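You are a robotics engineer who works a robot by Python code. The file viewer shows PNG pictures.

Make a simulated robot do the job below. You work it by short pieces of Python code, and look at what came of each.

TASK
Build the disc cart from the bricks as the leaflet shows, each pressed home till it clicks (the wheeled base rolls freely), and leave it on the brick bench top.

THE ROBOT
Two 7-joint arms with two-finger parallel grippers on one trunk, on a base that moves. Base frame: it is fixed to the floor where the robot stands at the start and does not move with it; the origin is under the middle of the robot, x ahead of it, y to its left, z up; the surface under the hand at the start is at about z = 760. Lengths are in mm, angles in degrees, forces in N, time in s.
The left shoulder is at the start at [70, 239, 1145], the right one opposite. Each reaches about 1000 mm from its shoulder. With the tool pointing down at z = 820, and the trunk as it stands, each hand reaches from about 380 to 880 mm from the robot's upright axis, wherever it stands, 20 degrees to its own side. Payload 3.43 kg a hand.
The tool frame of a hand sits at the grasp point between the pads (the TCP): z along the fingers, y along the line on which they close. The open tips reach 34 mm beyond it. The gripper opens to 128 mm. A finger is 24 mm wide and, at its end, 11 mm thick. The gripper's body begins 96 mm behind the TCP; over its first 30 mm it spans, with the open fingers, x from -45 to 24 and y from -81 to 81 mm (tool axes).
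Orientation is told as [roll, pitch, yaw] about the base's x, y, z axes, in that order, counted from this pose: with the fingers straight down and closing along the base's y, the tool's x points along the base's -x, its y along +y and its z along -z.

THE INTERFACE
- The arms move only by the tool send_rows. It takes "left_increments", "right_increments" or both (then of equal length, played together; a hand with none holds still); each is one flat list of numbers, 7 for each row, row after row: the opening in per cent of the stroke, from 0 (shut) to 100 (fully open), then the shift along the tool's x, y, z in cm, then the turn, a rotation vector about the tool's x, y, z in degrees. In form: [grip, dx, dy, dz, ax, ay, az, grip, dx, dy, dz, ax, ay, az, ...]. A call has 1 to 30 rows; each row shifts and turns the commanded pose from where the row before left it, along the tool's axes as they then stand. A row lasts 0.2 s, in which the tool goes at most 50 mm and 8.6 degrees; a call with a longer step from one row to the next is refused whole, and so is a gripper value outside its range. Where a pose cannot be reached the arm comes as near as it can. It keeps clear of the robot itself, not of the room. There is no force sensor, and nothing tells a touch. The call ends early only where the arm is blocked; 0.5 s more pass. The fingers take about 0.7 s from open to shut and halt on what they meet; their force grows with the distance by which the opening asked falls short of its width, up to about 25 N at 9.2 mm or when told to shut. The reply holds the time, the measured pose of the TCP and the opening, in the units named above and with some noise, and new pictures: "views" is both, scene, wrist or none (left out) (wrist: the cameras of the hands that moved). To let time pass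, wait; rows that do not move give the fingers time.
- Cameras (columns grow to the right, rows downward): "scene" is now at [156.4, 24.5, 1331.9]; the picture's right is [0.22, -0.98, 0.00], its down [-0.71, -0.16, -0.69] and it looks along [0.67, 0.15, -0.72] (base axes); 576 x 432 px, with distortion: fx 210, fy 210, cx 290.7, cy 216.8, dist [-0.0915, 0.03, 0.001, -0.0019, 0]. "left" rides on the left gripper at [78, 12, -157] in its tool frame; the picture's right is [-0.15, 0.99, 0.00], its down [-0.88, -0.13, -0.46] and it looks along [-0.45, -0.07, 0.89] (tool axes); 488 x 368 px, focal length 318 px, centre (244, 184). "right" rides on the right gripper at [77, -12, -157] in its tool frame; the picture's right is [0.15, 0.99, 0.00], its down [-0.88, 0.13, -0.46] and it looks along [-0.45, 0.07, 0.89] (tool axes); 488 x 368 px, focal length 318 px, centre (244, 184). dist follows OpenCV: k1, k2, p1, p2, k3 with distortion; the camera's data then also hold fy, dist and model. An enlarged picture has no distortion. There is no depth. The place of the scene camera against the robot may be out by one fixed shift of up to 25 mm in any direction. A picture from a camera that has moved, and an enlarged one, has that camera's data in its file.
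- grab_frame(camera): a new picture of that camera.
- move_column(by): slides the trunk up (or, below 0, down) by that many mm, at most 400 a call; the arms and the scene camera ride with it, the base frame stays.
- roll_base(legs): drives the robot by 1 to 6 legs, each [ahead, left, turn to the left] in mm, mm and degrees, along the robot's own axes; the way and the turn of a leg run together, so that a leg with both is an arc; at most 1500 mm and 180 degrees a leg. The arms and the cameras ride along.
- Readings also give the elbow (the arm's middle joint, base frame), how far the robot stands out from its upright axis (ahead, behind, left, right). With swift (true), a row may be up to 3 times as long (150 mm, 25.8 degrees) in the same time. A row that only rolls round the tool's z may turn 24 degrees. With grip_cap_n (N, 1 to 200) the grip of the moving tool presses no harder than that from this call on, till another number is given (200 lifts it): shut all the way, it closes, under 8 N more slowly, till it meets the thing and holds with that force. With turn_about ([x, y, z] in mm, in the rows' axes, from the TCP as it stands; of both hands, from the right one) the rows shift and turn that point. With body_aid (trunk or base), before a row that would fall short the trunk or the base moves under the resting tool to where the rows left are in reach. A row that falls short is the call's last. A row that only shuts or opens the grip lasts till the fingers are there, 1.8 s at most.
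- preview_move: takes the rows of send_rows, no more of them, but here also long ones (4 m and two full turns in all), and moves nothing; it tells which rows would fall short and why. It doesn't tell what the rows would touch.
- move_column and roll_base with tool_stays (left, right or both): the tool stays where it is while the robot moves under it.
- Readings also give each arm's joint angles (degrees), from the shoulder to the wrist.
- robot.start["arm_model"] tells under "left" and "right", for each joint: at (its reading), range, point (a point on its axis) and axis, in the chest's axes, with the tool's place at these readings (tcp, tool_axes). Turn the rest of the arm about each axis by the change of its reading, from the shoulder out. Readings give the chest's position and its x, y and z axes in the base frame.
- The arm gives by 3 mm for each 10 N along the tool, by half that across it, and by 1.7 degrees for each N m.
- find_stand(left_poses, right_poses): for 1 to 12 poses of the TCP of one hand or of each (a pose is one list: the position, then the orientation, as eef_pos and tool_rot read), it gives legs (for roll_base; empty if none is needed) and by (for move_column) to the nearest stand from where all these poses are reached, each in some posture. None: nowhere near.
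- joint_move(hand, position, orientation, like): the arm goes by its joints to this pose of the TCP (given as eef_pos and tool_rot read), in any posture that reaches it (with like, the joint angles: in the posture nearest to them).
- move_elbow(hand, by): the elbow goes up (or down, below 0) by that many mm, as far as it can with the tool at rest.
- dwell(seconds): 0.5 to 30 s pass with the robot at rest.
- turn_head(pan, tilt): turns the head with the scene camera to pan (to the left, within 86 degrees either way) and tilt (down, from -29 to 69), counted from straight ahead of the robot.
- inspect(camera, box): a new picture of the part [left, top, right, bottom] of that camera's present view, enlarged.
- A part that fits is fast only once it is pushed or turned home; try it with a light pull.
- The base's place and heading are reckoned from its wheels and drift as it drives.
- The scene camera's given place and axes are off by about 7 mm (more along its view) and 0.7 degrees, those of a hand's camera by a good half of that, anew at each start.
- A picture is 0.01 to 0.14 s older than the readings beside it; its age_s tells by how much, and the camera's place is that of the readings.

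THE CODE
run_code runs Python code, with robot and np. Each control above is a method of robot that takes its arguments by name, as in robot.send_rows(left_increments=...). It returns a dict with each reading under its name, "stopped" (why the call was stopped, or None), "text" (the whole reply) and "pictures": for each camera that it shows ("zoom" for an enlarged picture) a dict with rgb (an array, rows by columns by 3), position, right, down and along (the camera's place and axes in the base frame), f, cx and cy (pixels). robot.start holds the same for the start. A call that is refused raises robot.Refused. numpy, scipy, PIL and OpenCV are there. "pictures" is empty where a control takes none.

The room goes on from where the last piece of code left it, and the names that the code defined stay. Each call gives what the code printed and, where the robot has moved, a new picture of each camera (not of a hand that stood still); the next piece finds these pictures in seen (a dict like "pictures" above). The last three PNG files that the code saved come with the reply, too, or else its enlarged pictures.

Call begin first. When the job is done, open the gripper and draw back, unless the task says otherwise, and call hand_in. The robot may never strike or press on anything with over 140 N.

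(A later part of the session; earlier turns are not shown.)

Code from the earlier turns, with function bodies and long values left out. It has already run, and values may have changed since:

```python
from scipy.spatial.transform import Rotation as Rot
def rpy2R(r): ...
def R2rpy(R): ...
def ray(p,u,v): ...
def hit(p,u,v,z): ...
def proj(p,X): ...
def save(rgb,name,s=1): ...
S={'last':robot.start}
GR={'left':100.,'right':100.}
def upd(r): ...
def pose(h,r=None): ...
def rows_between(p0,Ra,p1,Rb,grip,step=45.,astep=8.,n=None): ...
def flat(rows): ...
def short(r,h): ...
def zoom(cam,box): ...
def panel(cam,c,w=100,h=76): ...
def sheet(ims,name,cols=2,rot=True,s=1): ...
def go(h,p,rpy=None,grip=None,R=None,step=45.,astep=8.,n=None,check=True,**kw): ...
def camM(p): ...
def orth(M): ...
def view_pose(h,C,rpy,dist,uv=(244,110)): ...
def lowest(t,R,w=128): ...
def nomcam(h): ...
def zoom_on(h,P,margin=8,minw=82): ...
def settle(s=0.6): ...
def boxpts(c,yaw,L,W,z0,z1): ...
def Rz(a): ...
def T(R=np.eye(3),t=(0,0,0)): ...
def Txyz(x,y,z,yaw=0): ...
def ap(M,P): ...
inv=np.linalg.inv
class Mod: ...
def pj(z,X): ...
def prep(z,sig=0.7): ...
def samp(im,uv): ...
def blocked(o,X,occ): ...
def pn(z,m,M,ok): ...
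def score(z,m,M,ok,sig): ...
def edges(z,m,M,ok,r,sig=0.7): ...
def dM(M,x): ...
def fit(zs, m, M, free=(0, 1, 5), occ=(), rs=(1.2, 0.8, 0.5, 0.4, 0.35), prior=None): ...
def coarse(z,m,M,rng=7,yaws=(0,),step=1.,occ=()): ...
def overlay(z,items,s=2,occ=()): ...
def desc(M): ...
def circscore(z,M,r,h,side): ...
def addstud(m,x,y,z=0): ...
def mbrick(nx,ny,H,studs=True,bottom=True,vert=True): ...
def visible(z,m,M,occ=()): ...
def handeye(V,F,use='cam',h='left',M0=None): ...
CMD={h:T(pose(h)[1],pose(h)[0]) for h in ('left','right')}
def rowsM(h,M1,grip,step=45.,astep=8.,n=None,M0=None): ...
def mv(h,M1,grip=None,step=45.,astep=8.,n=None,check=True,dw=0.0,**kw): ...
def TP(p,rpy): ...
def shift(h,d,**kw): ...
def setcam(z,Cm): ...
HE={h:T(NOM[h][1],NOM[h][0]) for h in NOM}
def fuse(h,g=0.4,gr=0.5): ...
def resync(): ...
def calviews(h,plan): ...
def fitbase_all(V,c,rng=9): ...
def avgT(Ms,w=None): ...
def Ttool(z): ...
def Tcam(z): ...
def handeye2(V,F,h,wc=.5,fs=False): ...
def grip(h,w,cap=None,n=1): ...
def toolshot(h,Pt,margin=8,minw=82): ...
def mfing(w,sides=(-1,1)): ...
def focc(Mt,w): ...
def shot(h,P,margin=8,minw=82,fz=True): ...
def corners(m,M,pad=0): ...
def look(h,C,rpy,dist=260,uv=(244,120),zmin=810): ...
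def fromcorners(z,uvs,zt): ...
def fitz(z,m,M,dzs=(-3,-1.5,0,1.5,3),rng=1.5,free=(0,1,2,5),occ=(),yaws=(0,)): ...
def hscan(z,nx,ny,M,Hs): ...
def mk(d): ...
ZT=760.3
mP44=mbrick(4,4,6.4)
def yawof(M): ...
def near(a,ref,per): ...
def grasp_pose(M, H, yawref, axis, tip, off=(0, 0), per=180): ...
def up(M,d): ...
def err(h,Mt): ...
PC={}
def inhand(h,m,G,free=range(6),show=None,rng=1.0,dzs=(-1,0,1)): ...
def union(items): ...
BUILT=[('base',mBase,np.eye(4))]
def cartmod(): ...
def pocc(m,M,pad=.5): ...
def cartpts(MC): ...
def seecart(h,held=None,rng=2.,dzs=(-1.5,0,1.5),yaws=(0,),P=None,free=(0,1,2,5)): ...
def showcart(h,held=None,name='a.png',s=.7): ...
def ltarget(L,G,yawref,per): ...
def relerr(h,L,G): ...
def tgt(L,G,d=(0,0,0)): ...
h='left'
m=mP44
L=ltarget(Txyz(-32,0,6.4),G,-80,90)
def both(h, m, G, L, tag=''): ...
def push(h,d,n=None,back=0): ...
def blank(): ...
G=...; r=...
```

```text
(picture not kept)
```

```python
push(h,-12);settle();G=both(h,m,G,L,'unload')
print(grip(h,76));push(h,-30,n=3);settle();resync()
grip(h,7)
def seepiece(h,m,L,dzs=(0,1,2,3),tag='',free=range(6)):
    z,i=None,None
    M0=S['MC']@L
    z=shot(h,cartpts(S['MC']),margin=5);occ0=z['occ'];z['occ']=occ0+pocc(m,up(M0,1.5),1.)
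    S['MC'],i=fitz(z,S['cart'],S['MC'],rng=2,dzs=(-1.5,0,1.5));S['zc']=z
    M0=S['MC']@L;z2=shot(h,corners(m,M0),fz=False);oc=[(S['MC'],lo+.3,hi-.3) for lo,hi in S['cart'].boxes];best=None
    for dz in dzs:
        M=coarse(z2,m,up(M0,dz),rng=1,step=.5,occ=oc);M,j=fit(z2,m,M,free=(0,1,2,5),rs=(.7,.5,.4),occ=oc);M,j=fit(z2,m,M,free=free,rs=(.4,.35),occ=oc)
        sc=score(z2,m,M,visible(z2,m,M,oc+z2['occ']),.7)
        if best is None or sc>best[0]: best=(sc,M,j)
    sc,M,j=best;E=inv(S['MC'])@M;S['zi']=z2;S['Mi']=M
    e=np.r_[E[:3,3]-L[:3,3],Rot.from_matrix(E[:3,:3]@L[:3,:3].T).as_rotvec(degrees=True)].round(2)
    tip=ap(inv(S['MC'])@CMD[h],[0,0,34])
    print(tag,'piece',e,j['good'],'cart',desc(S['MC'])[[0,1,2,5]],i['good'],'tip',tip.round(2))
    return e
settle();e=seepiece(h,m,L)
save(overlay(S['zi'],[(m,S['Mi'])]),'a.png',.6)
```

```text
unload rel [ 0.06  0.08  2.97 -0.08  0.04 -0.11] cart [602.91 365.4  791.95 100.45] 0.81 G [-0.06  0.26 25.59] 0.98 tcp [607.2, 334.1, 826.1] [0.0, -0.5, -79.5] 62.9
75.7
 piece [ 0.1   0.02  3.26 -0.26  0.1  -0.05] 0.96 cart [602.68 366.49 792.5  100.44] 0.79 tip [-30.88  -0.09  29.04]
at 158 s; pictures: scene, left, a.png
```

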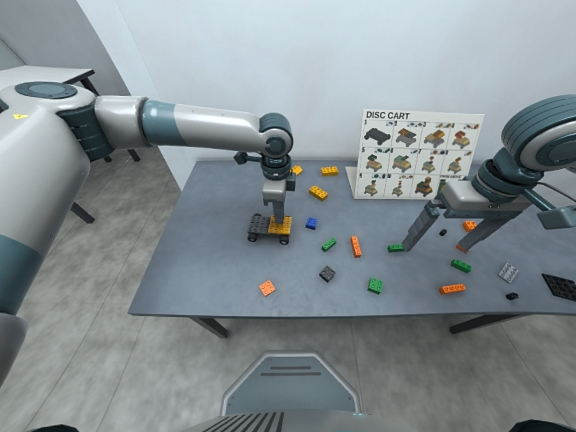

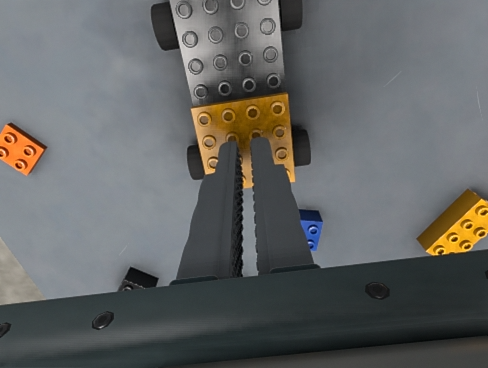

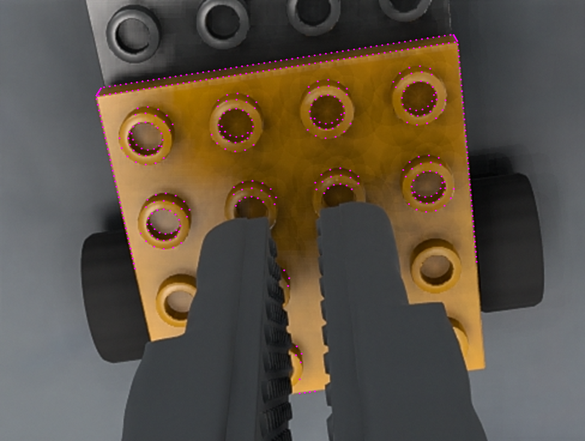

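```python
def tippose(u,v,w,yawrel):
    return S['MC']@T(rpy2R([0,0,yawrel]),(u,v,w+34))
mv(h,tippose(-32,0,16,180),step=8,dw=.6);e=seepiece(h,m,L)
tot=0
for d in (15,4,4,4):
    r=push(h,d,n=int(np.ceil(d/2.5)));tot+=d;settle();e=seepiece(h,m,L,tag=tot);print(S['last']['chest axes'][2],S['last'][h+'_tool_rot'],S['last'][h+'_width'])
    if e[2]<.8 or r['stopped']: break
save(overlay(S['zi'],[(m,S['Mi'])]),'a.png',.6)
```

```text
piece [ 0.1   0.04  3.14 -0.29  0.04 -0.06] 0.95 cart [603.   366.53 792.12 100.41] 0.78 tip [-32.39   0.52  15.59]
15 piece [ 0.11  0.04  3.13 -0.15  0.13 -0.08] 0.95 cart [603.16 366.11 792.81 100.47] 0.8 tip [-32.17   0.58  13.28]
[0.0014, -0.0011, 1.0] [0.1, -0.2, -79.4] 7.3
19 piece [ 0.11  0.08  3.18 -0.22  0.14 -0.09] 0.97 cart [603.16 365.12 792.03 100.52] 0.82 tip [-32.16   0.6   13.3 ]
[0.0007, -0.0013, 1.0] [0.1, -0.2, -79.4] 7.3
23 piece [ 0.1   0.    0.48 -0.09  0.28 -0.09] 0.96 cart [602.85 364.81 793.22 100.49] 0.8 tip [-32.19   0.54  10.49]
[0.0006, -0.0014, 1.0] [0.1, -0.2, -79.4] 7.2
at 165 s; pictures: scene, left, a.png
```

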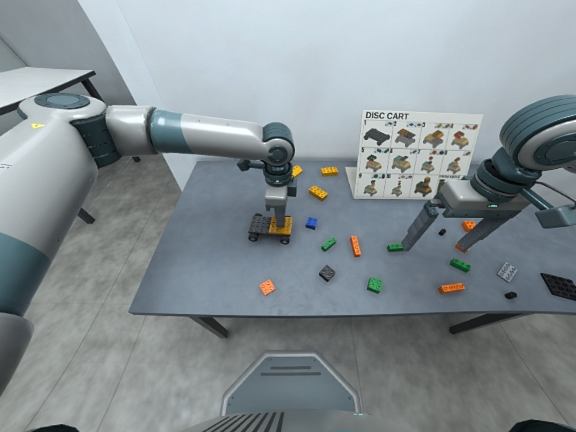

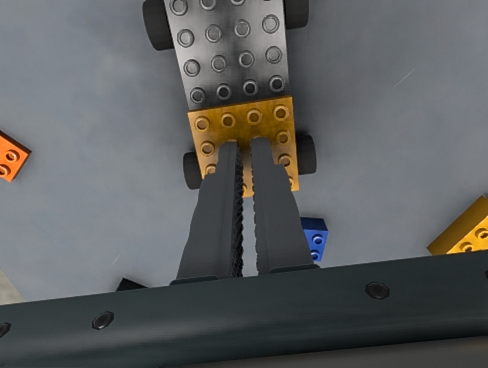

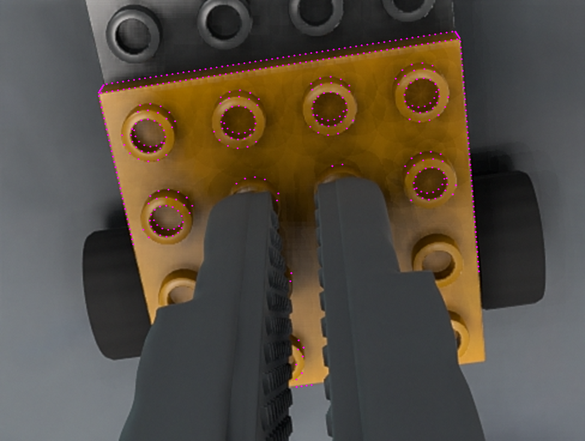

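```python
r=push(h,4);settle();e=seepiece(h,m,L,dzs=(0,1))
push(h,-25,n=5);push(h,-30,n=2);settle();resync();e=seepiece(h,m,L,dzs=(0,1))
grip(h,128)
look('left',ap(S['MC'],[0,0,0]),[0,-38,10],270,uv=(244,110),zmin=800)
e=seepiece(h,m,L,dzs=(0,1))
z=shot(h,ap(S['MC'],[[-70,-32,0],[10,-32,10],[10,32,10],[-70,32,10]]));save(z['rgb'],'a.png',1.5)
```

```text
piece [ 0.1   0.03  0.35 -0.11  0.29 -0.09] 0.95 cart [602.82 364.02 792.38 100.51] 0.81 tip [-32.18   0.55  10.39]
 piece [ 0.13  0.04  0.48 -0.2   0.08 -0.07] 0.97 cart [602.94 365.   792.34 100.65] 0.75 tip [-31.66   0.68  43.74]
 piece [-0.02  0.07  0.08  0.12 -0.17  0.15] 0.84 cart [601.99 365.16 792.55 100.4 ] 0.78 tip [-0.99 36.43 64.96]
at 174 s; pictures: scene, left, a.png
```

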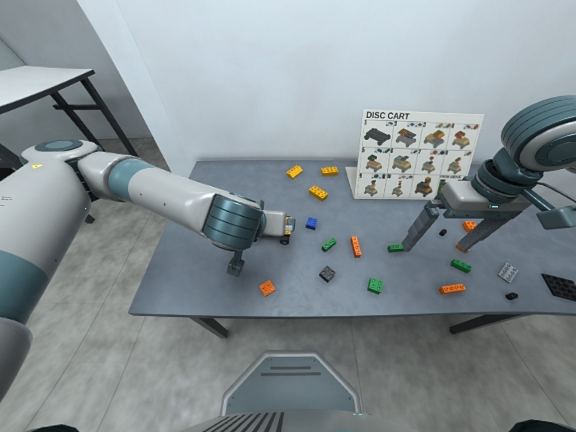

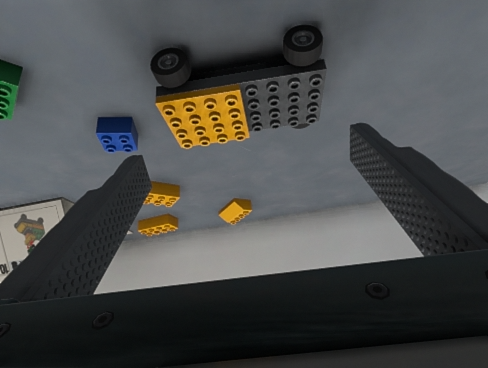

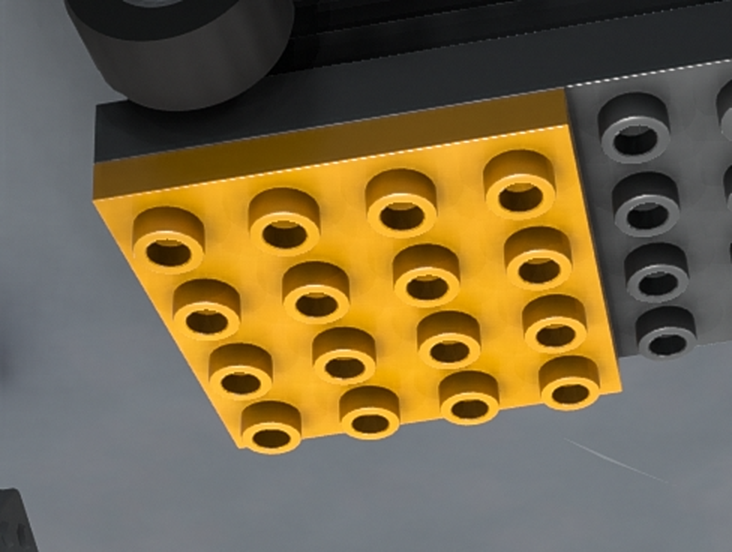

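```python
BUILT.append(('yplate',mP44,L));S['cart']=cartmod()
PARK={'left':TP([440,680,980],[0,0,16]),'right':TP([600,-150,980],[0,0,16])}
shift('left',[0,0,60]);mv('left',PARK['left'])
def wide(h):
    p=robot.grab_frame(camera=h)['pictures'][h];p=dict(p);return setcam(p,CMD[h]@HE[h])
mv('right',TP([590,-330,1010],[0,0,16]),dw=.6);fuse('right');W1=wide('right');save(W1['rgb'],'a.png',2)
```

```text
at 180 s; pictures: scene, right, left, a.png
```

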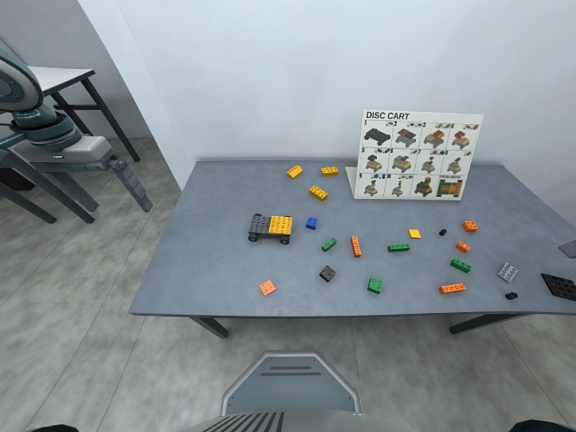

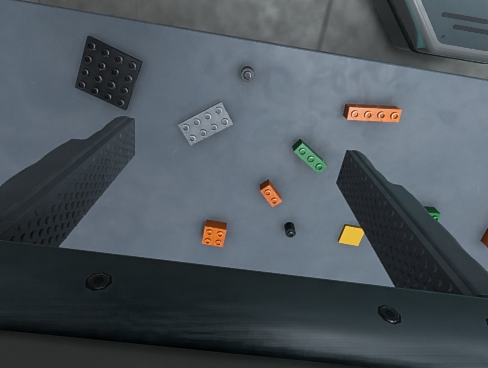

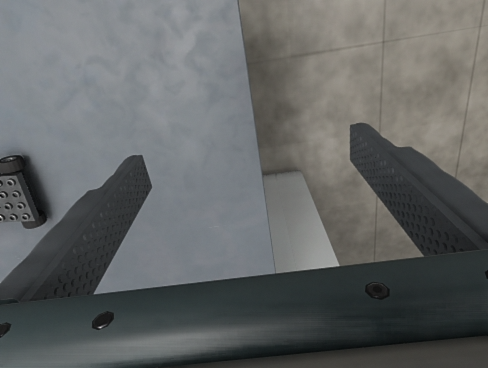

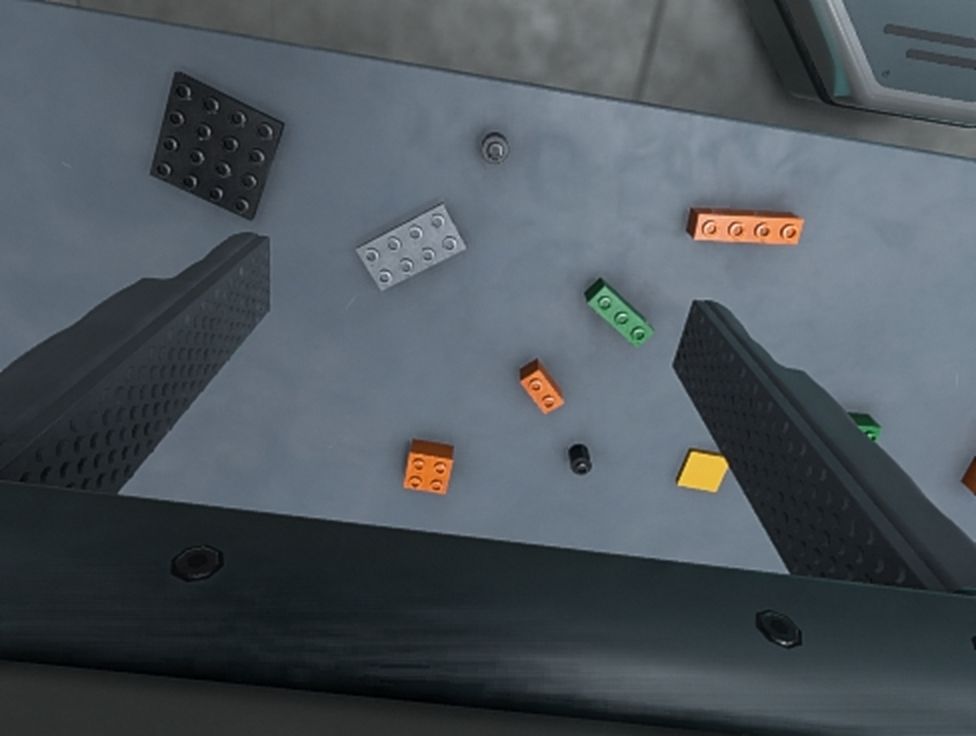

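```python
BH=19.2;PH=6.4
def guess(z,a,b,H,s=2,c=None):
    A=hit(z,a[0]/s,a[1]/s,ZT+H+4);B=hit(z,b[0]/s,b[1]/s,ZT+H+4);d=B-A
    C_=(A+B)/2 if c is None else np.mean([hit(z,p[0]/s,p[1]/s,ZT+H+4) for p in c],0)
    return Txyz(C_[0],C_[1],ZT+H,np.degrees(np.arctan2(d[1],d[0])))
PC['kplate']=guess(W1,(183,92),(266,132),PH,c=[(183,92),(243,205)])
PC['grey']=guess(W1,(372,256),(439,222),PH,c=[(372,256),(451,243)])
PC['rndA']=guess(W1,(495,148),(495.1,148),BH);PC['rndB']=guess(W1,(581,465),(581.1,465),BH)
PC['o14R']=guess(W1,(710,229),(789,231),BH);PC['g13R']=guess(W1,(605,303),(639,335),BH);PC['o12']=guess(W1,(537,386),(549,401),BH)
PC['o22']=guess(W1,(418,466),(439,468),BH,c=[(418,466),(436,485)])
PC['tile']=guess(W1,(689,451),(727,456),PH-4,c=[(689,451),(717,492)]);PC['tile'][2,3]+=4
for k,v in PC.items(): print(k,desc(v)[[0,1,2,5]])
def travel(h,Mt,zsafe=930,**kw):
    # rise, cross over, and sink to the pose
    M0=CMD[h].copy();zs=max(zsafe,Mt[2,3])
    if M0[2,3]<zs-5: M0[2,3]=zs;mv(h,M0)
    M1=Mt.copy();M1[2,3]=zs;mv(h,M1,**kw)
    if Mt[2,3]<zs-2: mv(h,Mt,step=30)
def approach(h,name,m,yawref,axis,tip,wopen,off=(0,0),per=180,zsafe=930,hov=30):
    M=PC[name];H=m.dims[2]
    gp=lambda M: grasp_pose(M,H,yawref,axis,tip,off,per)
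    travel(h,up(gp(M),H+hov),zsafe,grip=max(wopen,70)/1.28);settle();fuse(h)
    z=shot(h,corners(m,M,8));M=coarse(z,m,M,rng=7,yaws=(-9,-6,-3,0,3,6,9) if per>1 else (0,));M,i=fitz(z,m,M,yaws=(-1.5,0,1.5));print('hover',desc(M)[[0,1,2,5]],i['good'],i['med'],'j',S['last'][h+'_joint angles'])
    if i['good']<.5 or abs(M[2,3]-ZT-H)>2.5:
        save(overlay(z,[(m,M)]),'a.png',.6);raise RuntimeError('doubtful fit')
    M=onplane(z,M,ZT+H,.5)
    mv(h,up(gp(M),8),grip=wopen/1.28,step=15,dw=.6)
    z=shot(h,corners(m,M,3));M,i=fitz(z,m,M);print('near',desc(M)[[0,1,2,5]],i['good'],i['med']);M=onplane(z,M,ZT+H,.3)
    mv(h,gp(M),step=5,dw=.6)
    z=shot(h,corners(m,M,3));M,i=fitz(z,m,M,dzs=(-1,0,1));print('at',desc(M)[[0,1,2,5]],i['good'],i['med'],'err',err(h,gp(M)))
    PC[name]=M;S['zi']=z;S['Mi']=M;save(overlay(z,[(m,M)]),'a.png',.5)
    return M
def onplane(z,M,zt,g):
    v=M[:3,3]-z['position'];M=M.copy();M[:3,3]+=v*g*(zt-M[2,3])/v[2];return M
def take(h,name,m,width,lift=60):
    G=inv(CMD[h])@PC[name]
    grip(h,width+3);w=grip(h,0);settle();print('closed at',w)
    G=inhand(h,m,G,rng=1.5)
    shift(h,[0,0,lift],step=20,dw=.6);G=inhand(h,m,G);save(overlay(S['zi'],[(m,S['Mi'])]),'a.png',.5)
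    return G
h='right';m=mP44
M=approach(h,'kplate',m,-70,'y',1.0,84,per=90)
```

```text
kplate [ 641.33 -482.77  766.7    88.51]
grey [ 648.55 -355.    766.7   141.2 ]
rndA [ 569.4  -333.37  779.5   114.59]
rndB [ 742.26 -184.73  779.5   114.76]
o14R [ 548.42 -174.5   779.5   113.16]
g13R [ 630.68 -214.91  779.5    71.78]
o12 [ 700.84 -236.46  779.5    61.02]
o22 [ 797.72 -282.54  779.5   108.11]
tile [718.71 -89.83 766.7  105.94]
hover [ 642.15 -483.57  766.76   88.32] 0.88 0.055 j [78.5, 99.4, -92.3, 89.0, -87.7, 75.9, -83.0]
near [ 643.15 -482.68  766.92   88.37] 0.89 0.048
at [ 642.95 -482.67  767.1    88.43] 0.9 0.044 err [ 0.48 -0.42 -0.05 -0.15 -0.01 -0.16]
at 188 s; pictures: scene, right, a.png
```

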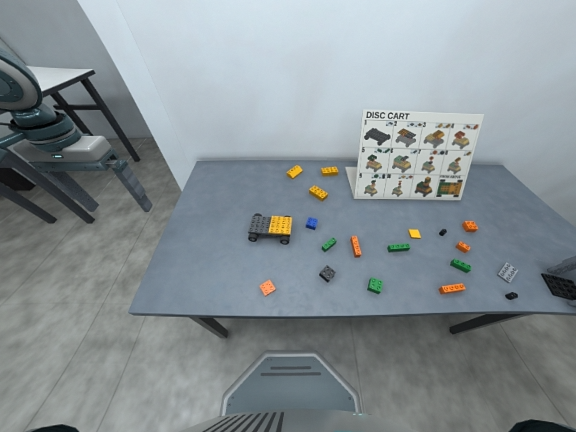

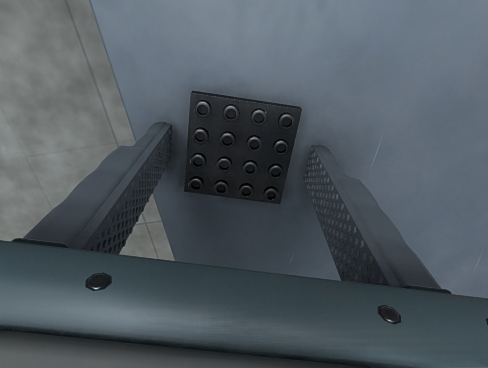

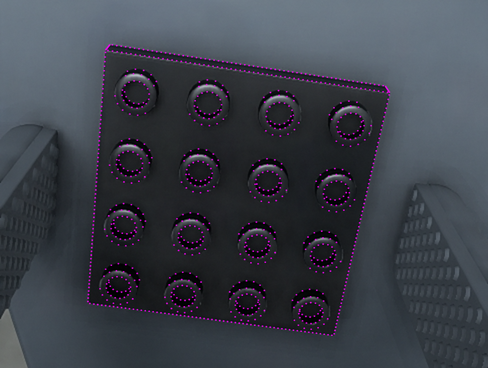

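```python
G=take(h,'kplate',m,64)
def lineup(h,m,G,L,off=(0,0),hs=(15,7.5),top=35,zsafe=930):
    travel(h,tgt(L,G,(*off,top)),zsafe);settle();fuse(h)
    z,i=seecart(h,(m,G),rng=6,yaws=(-1,0,1));print('cart',desc(S['MC'])[[0,1,2,5]],i['good'],i['med'],relerr(h,L,G))
    assert i['good']>.5
    for dz in hs:
        mv(h,tgt(L,G,(*off,dz)),step=12,dw=.6);z,i=seecart(h,(m,G));print('cart',desc(S['MC'])[[0,1,2,5]],i['good'],i['med'],relerr(h,L,G))
    showcart(h,s=.5)
L=ltarget(Txyz(32,0,6.4),G,-80,90)
lineup(h,m,G,L,off=(.5,0),hs=(15,8.5))
```

```text
closed at 62.9
inhand [ 0.13  0.38 28.29] [  0.17  -0.33 179.83] good 0.9 0.045 4dof [ 0.05  0.39 28.52] w 62.9
inhand [ 0.13  0.38 28.3 ] [  0.15  -0.33 179.84] good 0.9 0.04 4dof [ 0.12  0.38 28.3 ] w 62.9
cart [603.75 365.16 792.81 100.45] 0.85 0.069 [ 0.37  2.33 34.03 -0.03  0.06 -0.08]
cart [603.76 365.4  792.48 100.46] 0.91 0.066 [ 0.41  0.21 15.86  0.    0.05 -0.08]
cart [603.47 365.57 792.87 100.45] 0.92 0.058 [ 0.4   0.23  8.28  0.01  0.03 -0.07]
at 203 s; pictures: scene, right, a.png
```

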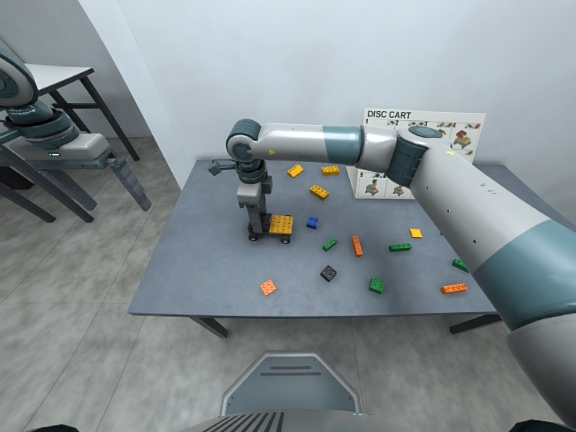

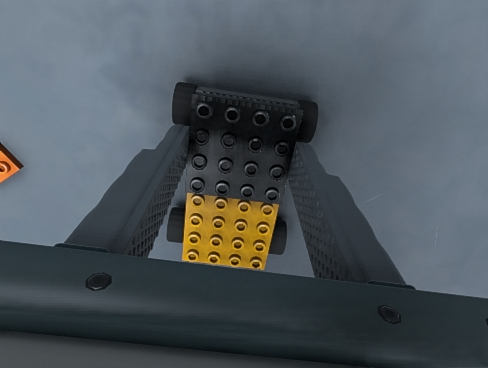

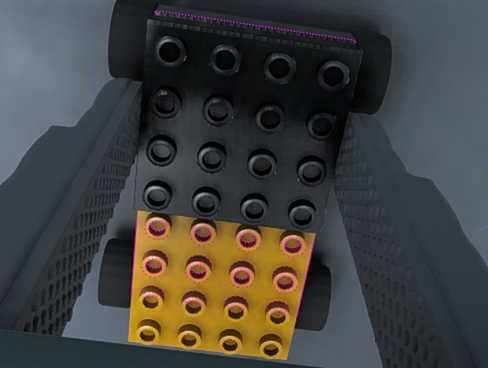

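```python
mv(h,tgt(L,G,(.25,0,5.3)),step=2,dw=.6);G=both(h,m,G,L,'5.3')
mv(h,tgt(L,G,(0,0,1)),step=2,dw=.6);G=both(h,m,G,L,'1')
push(h,4);settle();G=both(h,m,G,L,'push');blank()
```

```text
5.3 rel [ 0.19  0.1   5.18  0.3  -0.01 -0.17] cart [603.21 365.65 792.98 100.48] 0.92 G [ 0.25  0.39 27.98] 0.89 tcp [596.8, 396.7, 832.9] [-0.1, -0.4, -79.8] 62.9
1 rel [ 0.06 -0.69  3.78  0.21  0.05  0.4 ] cart [602.83 365.41 791.75 100.25] 0.9 G [ 0.21  0.38 28.05] 0.9 tcp [598.4, 396.2, 830.8] [-0.3, -0.6, -79.2] 62.9
push rel [ 0.04 -0.71  3.68  0.28  0.11  0.4 ] cart [603.29 366.06 792.15 100.34] 0.89 G [ 0.21  0.37 28.07] 0.89 tcp [598.7, 397.0, 830.7] [-0.3, -0.6, -79.3] 62.9
at 208 s; pictures: scene, right, a.png
```

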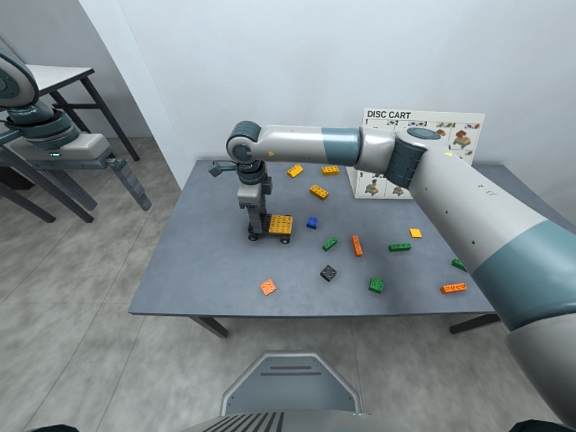

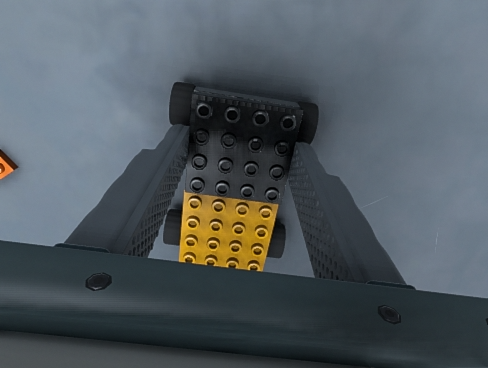

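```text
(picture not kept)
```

```python
push(h,-10,n=4);settle();G=both(h,m,G,L,'lift')
mv(h,tgt(L,G,(.1,0,5.2)),step=2,dw=.6);G=both(h,m,G,L,'5.2');blank()
```

```text
lift rel [ 0.05 -0.69  7.07  0.26  0.13  0.38] cart [602.52 365.76 793.78 100.42] 0.92 G [ 0.29  0.37 27.9 ] 0.88 tcp [597.5, 396.4, 835.3] [-0.2, -0.6, -79.3] 62.9
5.2 rel [-0.13  0.05  5.7  -0.13 -0.21 -0.1 ] cart [602.98 366.04 793.15 100.49] 0.91 G [ 0.38  0.38 27.7 ] 0.86 tcp [597.1, 395.7, 833.3] [0.3, -0.2, -79.7] 62.9
at 211 s; pictures: scene, a.png
```

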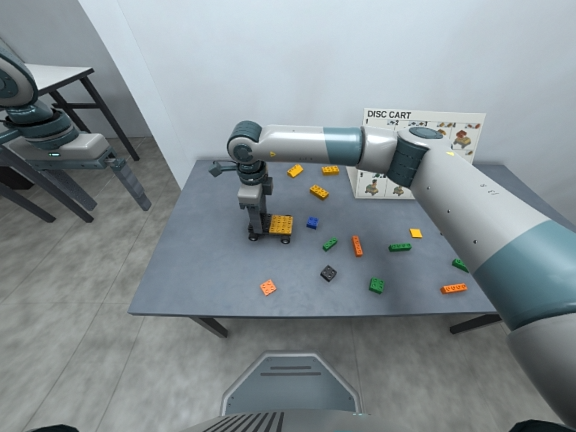

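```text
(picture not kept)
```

```python
push(h,4,n=3);settle();G=both(h,m,G,L,'d4')
push(h,5,n=3);settle();G=both(h,m,G,L,'d9');blank()
```

```text
d4 rel [-0.18 -0.02  3.35 -0.06 -0.28 -0.1 ] cart [603.5  366.22 793.82 100.49] 0.91 G [ 0.24  0.39 27.96] 0.89 tcp [597.6, 396.9, 830.4] [0.2, -0.1, -79.6] 62.9
d9 rel [-0.29  0.01  2.9  -0.12 -0.27 -0.06] cart [603.49 366.49 793.53 100.48] 0.89 G [ 0.23  0.37 28.03] 0.9 tcp [596.8, 396.3, 830.5] [0.2, 0.0, -79.6] 62.9
at 214 s; pictures: scene, a.png
```

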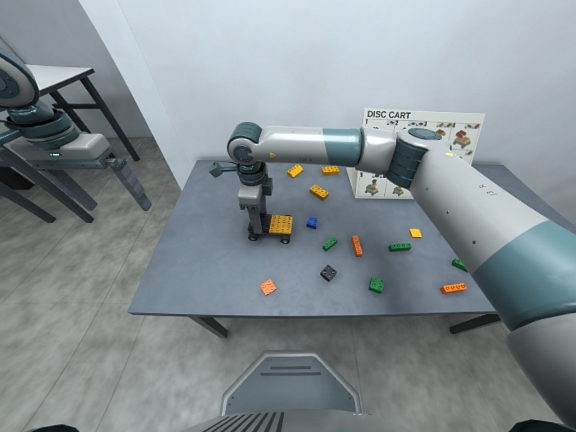

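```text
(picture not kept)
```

```python
push(h,-5.5,n=3);print(grip(h,76));push(h,-24,n=3);settle();resync();grip(h,7);settle()
e=seepiece(h,m,L)
mv(h,tippose(32,0,16,180),step=8,dw=.6);e=seepiece(h,m,L)
tot=0
for d in (19,4,4,3):
    r=push(h,d,n=int(np.ceil(d/2.5)));tot+=d;settle();e=seepiece(h,m,L,tag=tot)
    if e[2]<.8 or r['stopped']: break
save(overlay(S['zi'],[(m,S['Mi'])]),'a.png',.5)
```

```text
75.8
 piece [-0.08  0.06  3.16 -1.32 -0.17  0.34] 0.89 cart [603.8  365.3  792.4  100.25] 0.89 tip [30.85  0.15 26.11]
 piece [-0.16 -0.07  3.09 -1.15 -0.19  0.24] 0.89 cart [603.51 365.31 792.7  100.38] 0.91 tip [32.41  0.35 16.08]
19 piece [ 0.01 -0.24  2.8  -0.81 -0.16  0.07] 0.87 cart [602.94 366.46 794.29 100.6 ] 0.84 tip [32.47  0.15 12.63]
23 piece [ 0.14  0.06 -1.64 -1.01 -0.19  0.14] 0.62 cart [602.86 367.7  794.31 100.61] 0.71 tip [33.59  0.45  7.95]
at 223 s; pictures: scene, right, a.png
```

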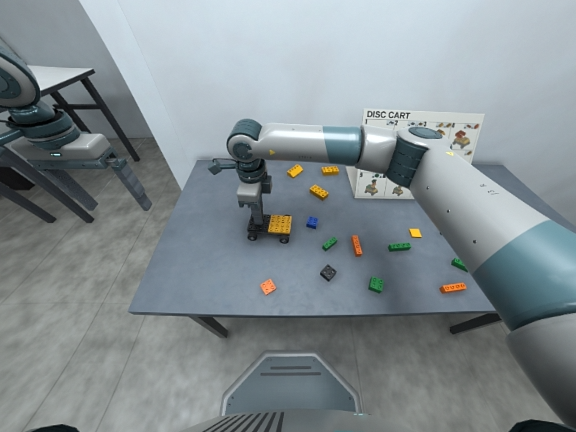

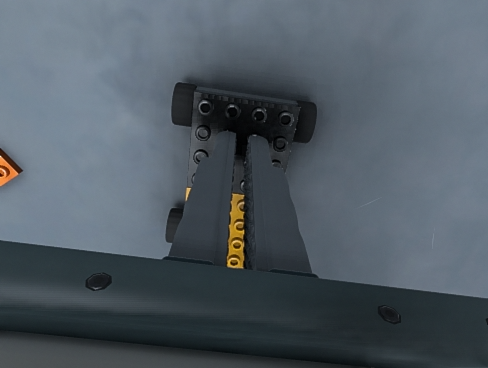

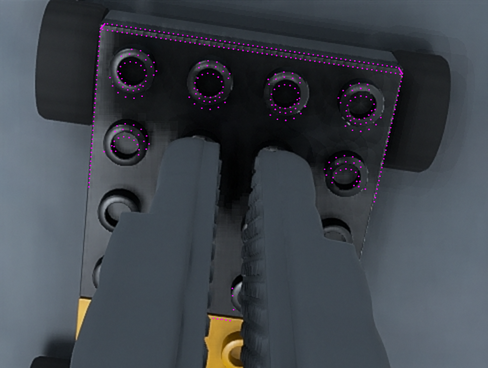

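```python
push(h,3);push(h,-24,n=5);push(h,-40,n=2);settle();resync();grip(h,128)
def sideview(h,c,rpy,P,dist=270,name='a.png',s=1.2,zmin=800):
    look(h,ap(S['MC'],c),rpy,dist,uv=(244,100),zmin=zmin)
    z=shot(h,ap(S['MC'],P));save(z['rgb'][::-1,::-1],name,s);return z
z=sideview(h,[10,0,5],[0,-36,12],[[-20,-32,0],[70,-32,10],[70,32,10],[-20,32,10]])
e=seepiece(h,m,L,dzs=(0,1,3))
```

```text
piece [-0.51  0.92  0.97  0.65 -0.39  0.1 ] 0.35 cart [606.83 367.24 792.98 100.42] 0.38 tip [ 9.77 37.93 77.05]
at 231 s; pictures: scene, right, a.png
```

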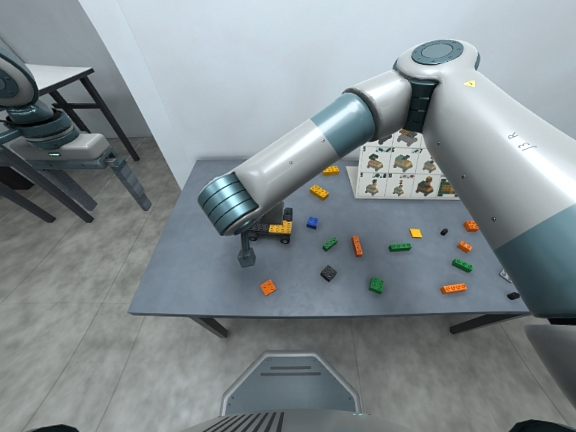

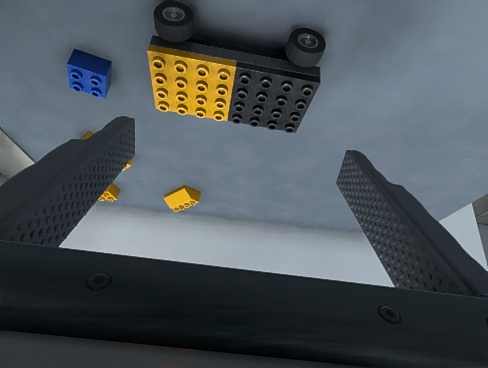

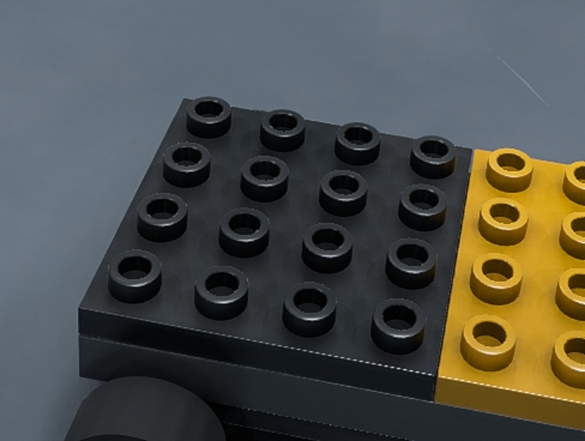

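```python
BUILT.append(('kplate',mP44,L));S['cart']=cartmod()
z,i=seecart(h,rng=8,yaws=(-1,0,1));print(desc(S['MC']),i['good'])
shift(h,[0,0,70]);mv(h,PARK[h])
ps=robot.grab_frame(camera='scene')['pictures']['scene']
print('cart in scene',hit(ps,270,223.5,800))
for n,uv in dict(slope=(295,171),y24far=(330,170),y24=(318,191),blue=(312,221),g13L=(329,243),o14L=(356,245),k22=(328,272),g22=(375,285),oplate=(268,287),g14=(399,246)).items():
    p=hit(ps,*uv,778);PC[n]=Txyz(p[0],p[1],ZT+BH,0);print(n,p.round())
for n in ('slope','y24far','y24'):
    p=PC[n][:3,3];print(n,robot.find_stand(left_poses=[[p[0],p[1],800,0,0,-40],[p[0],p[1],900,0,0,-40]])['text'].replace('\n',' '))
blank()
```

```text
[601.29 366.18 792.71   0.     0.   100.27] 0.79
cart in scene [607.63131681 368.4732263  800.        ]
slope [911. 371. 778.]
y24far [960. 233. 778.]
y24 [820. 256. 778.]
blue [672. 246. 778.]
g13L [603. 177. 778.]
o14L [619.  96. 778.]
k22 [508. 163. 778.]
g22 [505.  33. 778.]
oplate [421. 308. 778.]
g14 [652. -35. 778.]
slope legs: [[225.0, -75.0, 0.0]] by: 0.0
y24far legs: [[300.0, -75.0, 0.0]] by: 0.0
y24 legs: [[150.0, -75.0, 0.0]] by: 0.0
at 236 s; pictures: scene, right, a.png
```

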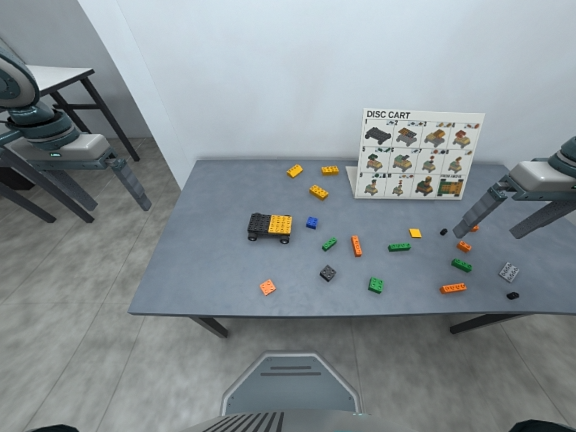

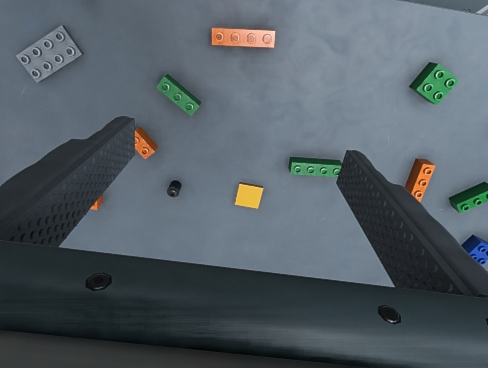

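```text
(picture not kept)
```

```python
mv('left',TP([430,600,990],[0,0,16]))
r=upd(robot.roll_base(legs=[[0,-240,0],[85,0,0]]));print(r['stopped'],r['robot x, y, heading']);settle();resync()
travel('left',TP([800,330,1000],[0,0,-20]),dw=.6);fuse('left');W2=wide('left');save(W2['rgb'],'a.png',2);print(S['last']['left_joint angles'])
```

```text
None [239.8, -58.1, 16.1]
[98.5, 36.7, -88.4, 92.0, 96.6, -96.3, 19.4]
at 244 s; pictures: scene, right, left, a.png
```

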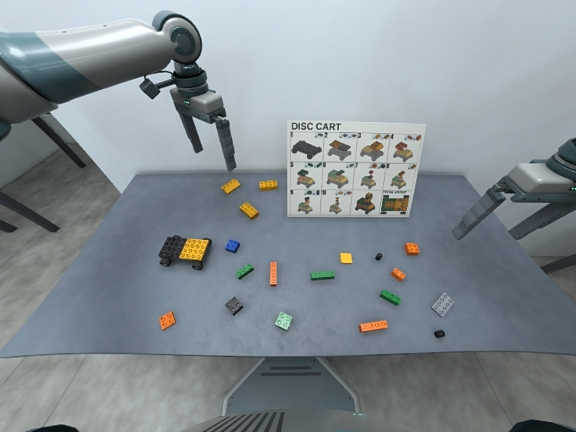

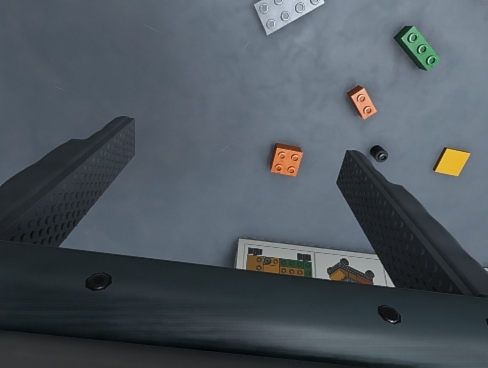

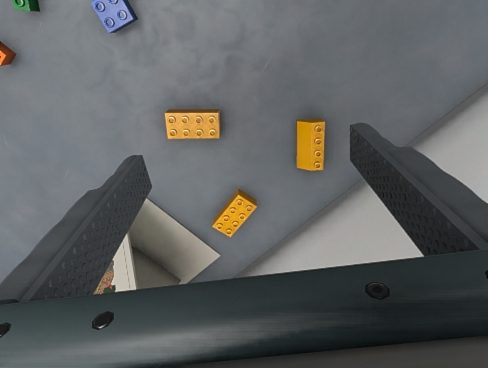

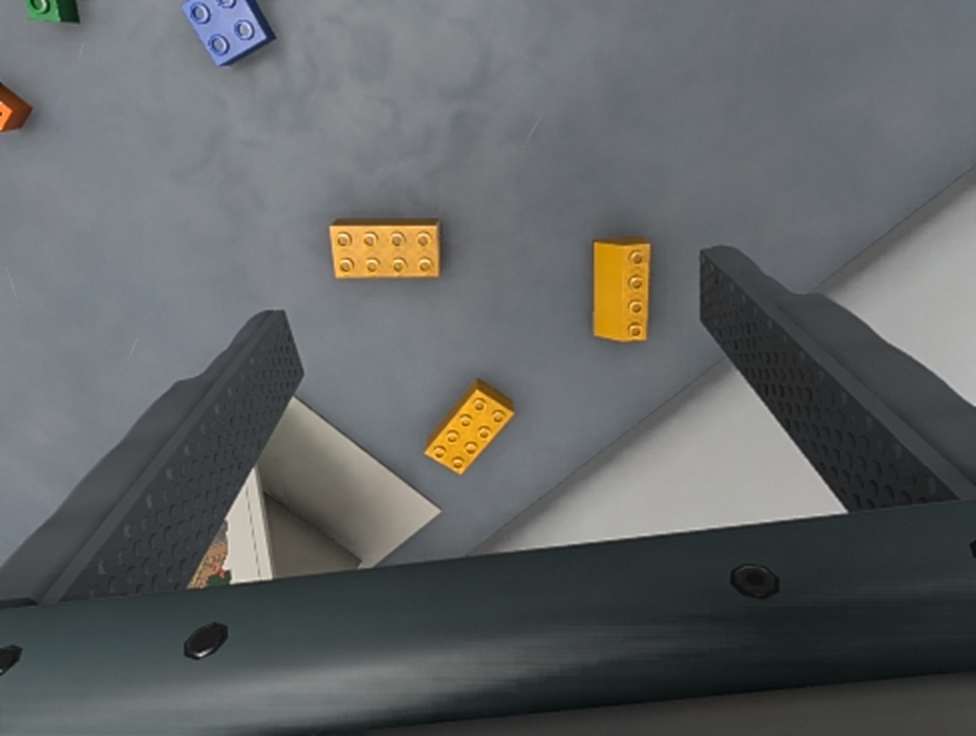

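```python
PC['y24']=guess(W2,(344,240),(424,240),BH,c=[(344,240),(425,265)])
PC['y24far']=guess(W2,(480,404),(439,452),BH,c=[(480,404),(458,463)])
PC['slope']=guess(W2,(638,258),(636,331),BH)
for n in('y24','y24far','slope'): print(n,desc(PC[n])[[0,1,2,5]])
print('leaflet foot',hit(W2,441/2,511/2,761),hit(W2,296/2,397/2,761),'table back',hit(W2,480,89,760),hit(W2,240,274,760))
mB24=mbrick(4,2,BH)
h='left';m=mB24
M=approach(h,'y24',m,-40,'x',6,82)
```

```text
y24 [800.51 258.67 779.5   61.27]
y24far [936.5  239.47 779.5  -65.44]
slope [898.3  380.43 779.5  -24.08]
leaflet foot [1000.21485267  178.07324221  761.        ] [862.76906699 140.13299751 761.        ] table back [933.01934982 582.3032571  760.        ] [1048.81260519  185.98010095  760.        ]
hover [802.53 255.89 778.64  61.61] 0.99 0.042 j [85.9, 31.4, -92.7, 95.7, 85.7, -85.5, 19.7]
near [802.24 256.79 778.87  61.72] 0.99 0.044
at [801.92 256.96 778.41  61.55] 0.98 0.042 err [ 0.33 -0.22 -0.06 -0.13  0.04  0.24]
at 251 s; pictures: scene, left, a.png
```

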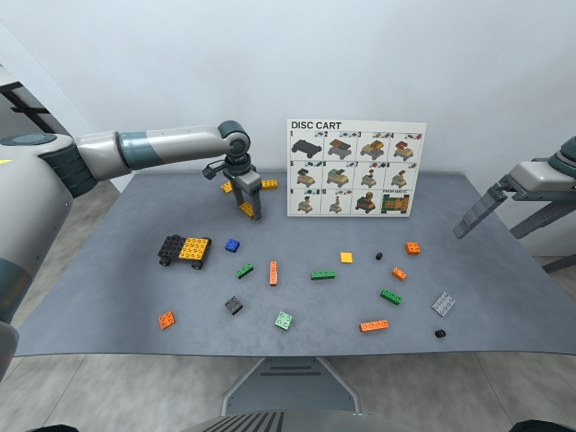

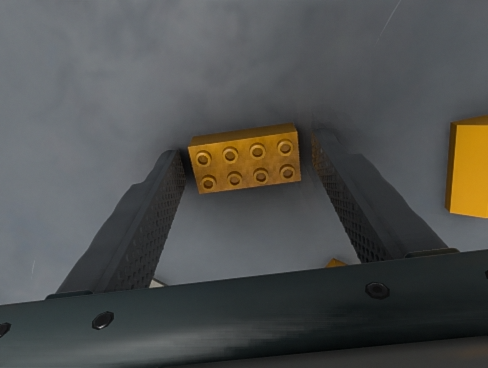

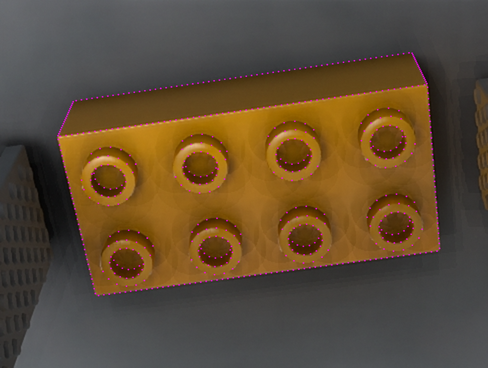

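```python
G=take(h,'y24',m,64)
def fine(h,m,G,L,off=(0,0),dz=5.6,tol=.22,atol=.25,tries=8):
    # correct until aligned just over the studs; moves under 1 mm are ignored by the arm, so the height alternates
    for k in range(tries):
        e=relerr(h,L,G)
        if abs(e[0]-off[0])<tol*1.3 and abs(e[1]-off[1])<tol and abs(e[5])<atol and max(abs(e[3]),abs(e[4]))<.6 and e[2]<dz+2.6: return e
        d=dz if e[2]>dz+1.1 else e[2]+1.5
        Mt=tgt(L,G,(*off,d))
        if abs(e[5])<atol*.6 and max(abs(e[3]),abs(e[4]))<.45:
            Mt[:3,:3]=CMD[h][:3,:3];Mt[:3,3]=(S['MC']@T(np.eye(3),(*off,d))@L)[:3,3]-Mt[:3,:3]@G[:3,3]
        mv(h,Mt,step=3,dw=.6);z,i=seecart(h,(m,G),rng=1.5,dzs=(-1,0,1));print('fine',relerr(h,L,G),i['good'])
    raise RuntimeError('not aligned')
L=ltarget(Txyz(16,0,PH+BH,90),G,-80,180)
lineup(h,m,G,L,hs=(15,8));e=fine(h,m,G,L);showcart(h,s=.5)
```

```text
closed at 62.4
inhand [ 0.14  0.23 20.89] [  0.21  -0.33 -89.85] good 0.97 0.035 4dof [ 0.13  0.23 20.9 ] w 62.4
inhand [ 0.1   0.24 21.03] [  0.    -0.43 -89.9 ] good 0.98 0.039 4dof [ 0.12  0.25 20.97] w 62.4
cart [600.03 370.06 792.21 100.61] 0.81 0.088 [-4.12  0.36 36.09 -0.17  0.02 -0.47]
cart [600.   371.38 791.6  100.64] 0.83 0.077 [-0.4  -0.49 15.4  -0.01 -0.06  0.03]
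cart [599.64 370.99 791.65 100.62] 0.83 0.088 [ 0.31 -0.33  7.91  0.   -0.04  0.04]
fine [-0.36 -0.11  5.55  0.01 -0.07  0.03] 0.83
fine [-0.6  -0.02  6.82  0.02 -0.07  0.03] 0.84
fine [ 0.14  0.21  6.04  0.   -0.07  0.04] 0.83
at 266 s; pictures: scene, left, a.png
```

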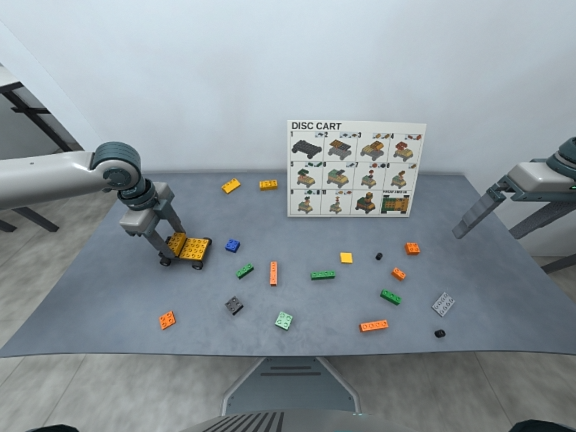

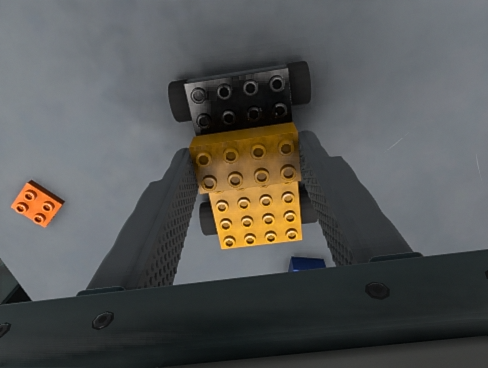

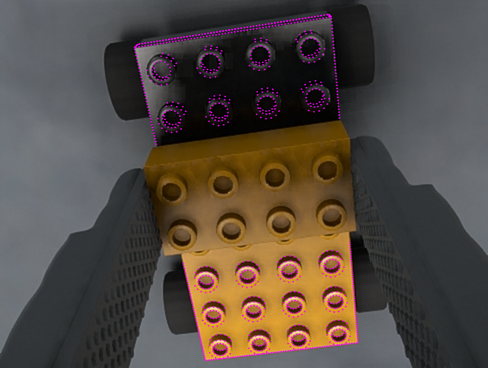

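```python
def seat(h,m,G,L,steps,first=3.):
    # returns the in-hand pose, the error and how far the aim lies under the hand
    e=relerr(h,L,G);g0=G[2,3];aim=e[2];d=e[2]-3.2+first
    for d in [d]+list(steps):
        r=push(h,d,n=int(np.ceil(d/1.6)));aim-=d;settle();G=both(h,m,G,L,'aim %.1f'%aim);e=relerr(h,L,G)
        if e[2]<1.0 or r['stopped'] or abs(G[2,3]-g0)>1.2 or max(abs(e[0]),abs(e[1]))>.8: break
    S['over']=e[2]+(G[2,3]-g0)-aim
    return G,e
G,e=seat(h,m,G,L,(4,3,2,2));print(e,S['over']);blank()
```

```text
aim 0.2 rel [ 1.18 -0.56  4.19 -0.09  0.01  0.  ] cart [599.   369.22 792.44 100.62] 0.82 G [ 0.2   0.22 20.87] 0.94 tcp [596.0, 385.2, 841.8] [-0.3, 0.0, -79.3] 62.4
[ 1.18 -0.56  4.19 -0.09  0.01  0.  ] 3.831742865908259
at 268 s; pictures: scene, a.png
```

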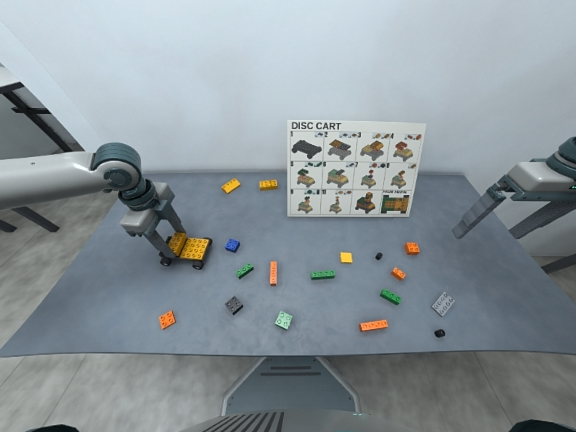

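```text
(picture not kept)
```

```python
def rel(h,m,G,L):
    z,i=seecart(h,(m,G),rng=2,dzs=(-1,0,1));return relerr(h,L,G)
push(h,-16,n=4);settle();resync();G=inhand(h,m,G);print(rel(h,m,G,L))
for d,n in [(-6,2),(1.5,1),(1.5,1),(1.5,1),(3,1),(3,2),(-10.5,2),(5,1),(5,4),(-10,2),(2,1),(2,1),(2,1),(2,1),(2,1)]:
    push(h,d,n=n);e0=None
    settle();e=rel(h,m,G,L);print(d,n,e)
blank()
```

```text
inhand [ 0.18  0.23 20.94] [  0.    -0.34 -89.88] good 0.93 0.051 4dof [ 0.19  0.23 20.92] w 62.4
[ 0.36  0.02 16.59  0.09 -0.11  0.02]
-6 2 [ 0.69 -0.45 22.09  0.06 -0.05  0.02]
1.5 1 [ 0.41 -0.33 20.28  0.06 -0.06  0.02]
1.5 1 [ 0.09 -0.23 18.49  0.05 -0.08  0.02]
1.5 1 [ 0.83 -0.03 17.73  0.06 -0.08  0.02]
3 1 [ 0.55  0.1  14.92  0.08 -0.06  0.02]
3 2 [ 0.88  0.38 11.52  0.11 -0.08  0.02]
-10.5 2 [ 0.39 -0.47 21.76  0.11 -0.1   0.01]
5 1 [ 0.89 -0.15 17.16  0.07 -0.06  0.02]
5 4 [ 1.13  0.19 12.14  0.09 -0.08  0.02]
-10 2 [ 0.68 -0.35 22.3   0.07 -0.11  0.02]
2 1 [ 0.43 -0.28 20.54  0.08 -0.13  0.01]
2 1 [ 0.55 -0.   18.37  0.08 -0.11  0.02]
2 1 [ 1.02 -0.7  16.06  0.08 -0.1   0.02]
2 1 [ 0.75 -0.62 14.26  0.09 -0.09  0.01]
2 1 [ 0.48 -0.5  12.41  0.07 -0.07  0.03]
at 289 s; pictures: scene, left, a.png
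```

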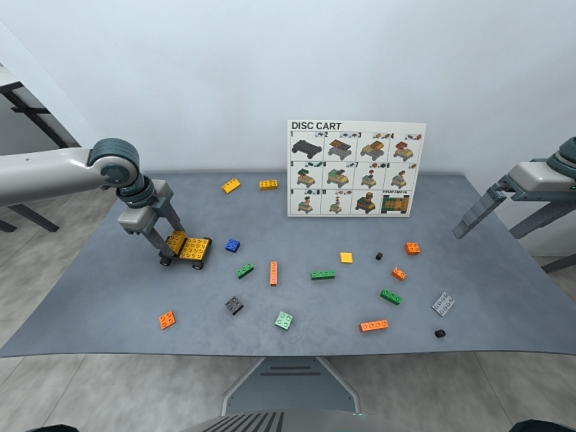

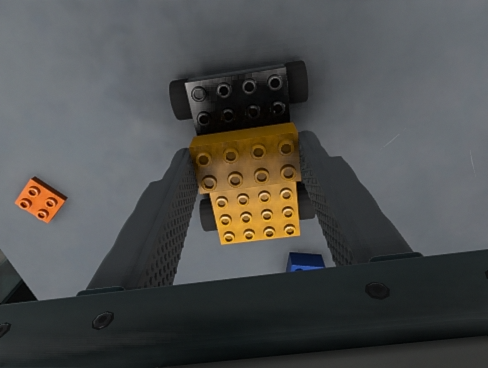

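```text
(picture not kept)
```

```python
def cstep(h,ds,rot=None):
    # shifts given in the cart's axes, one row each
    R=CMD[h][:3,:3];rows=[]
    for k,d in enumerate(ds):
        dw=S['MC'][:3,:3]@np.array(d,float);rows.append([GR[h],*(R.T@dw/10),0,0,0]);CMD[h][:3,3]+=dw
    r=upd(robot.send_rows(**{h+'_increments':flat(rows)},views='none'))
    if r['stopped']: print('STOPPED',r['stopped'])
    return r
# mean of the last free-air looks, at the present aim: (0.63,-0.2,12.15)
cstep(h,[(-.63,.2,-3),(0,0,-3.3)]);settle();e=rel(h,m,G,L);print(e)
cstep(h,[(0,0,-1.2)]*3);settle();e=rel(h,m,G,L);print(e)
blank()
```

```text
[ 0.06 -0.12  5.99  0.08 -0.09  0.03]
[-0.11 -0.06  3.48  0.02 -0.07  0.05]
at 291 s; pictures: scene, left, a.png
```

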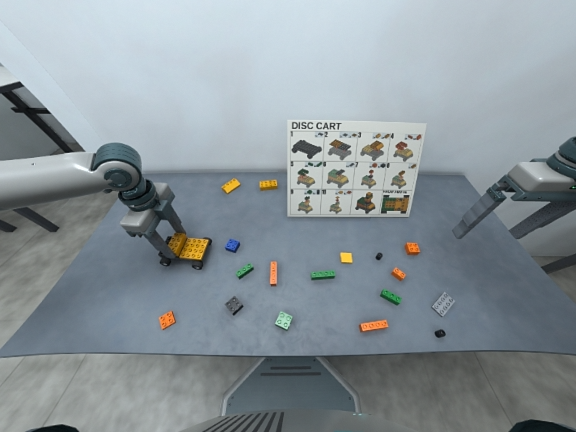

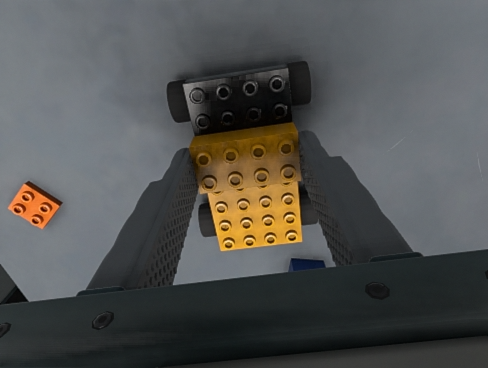

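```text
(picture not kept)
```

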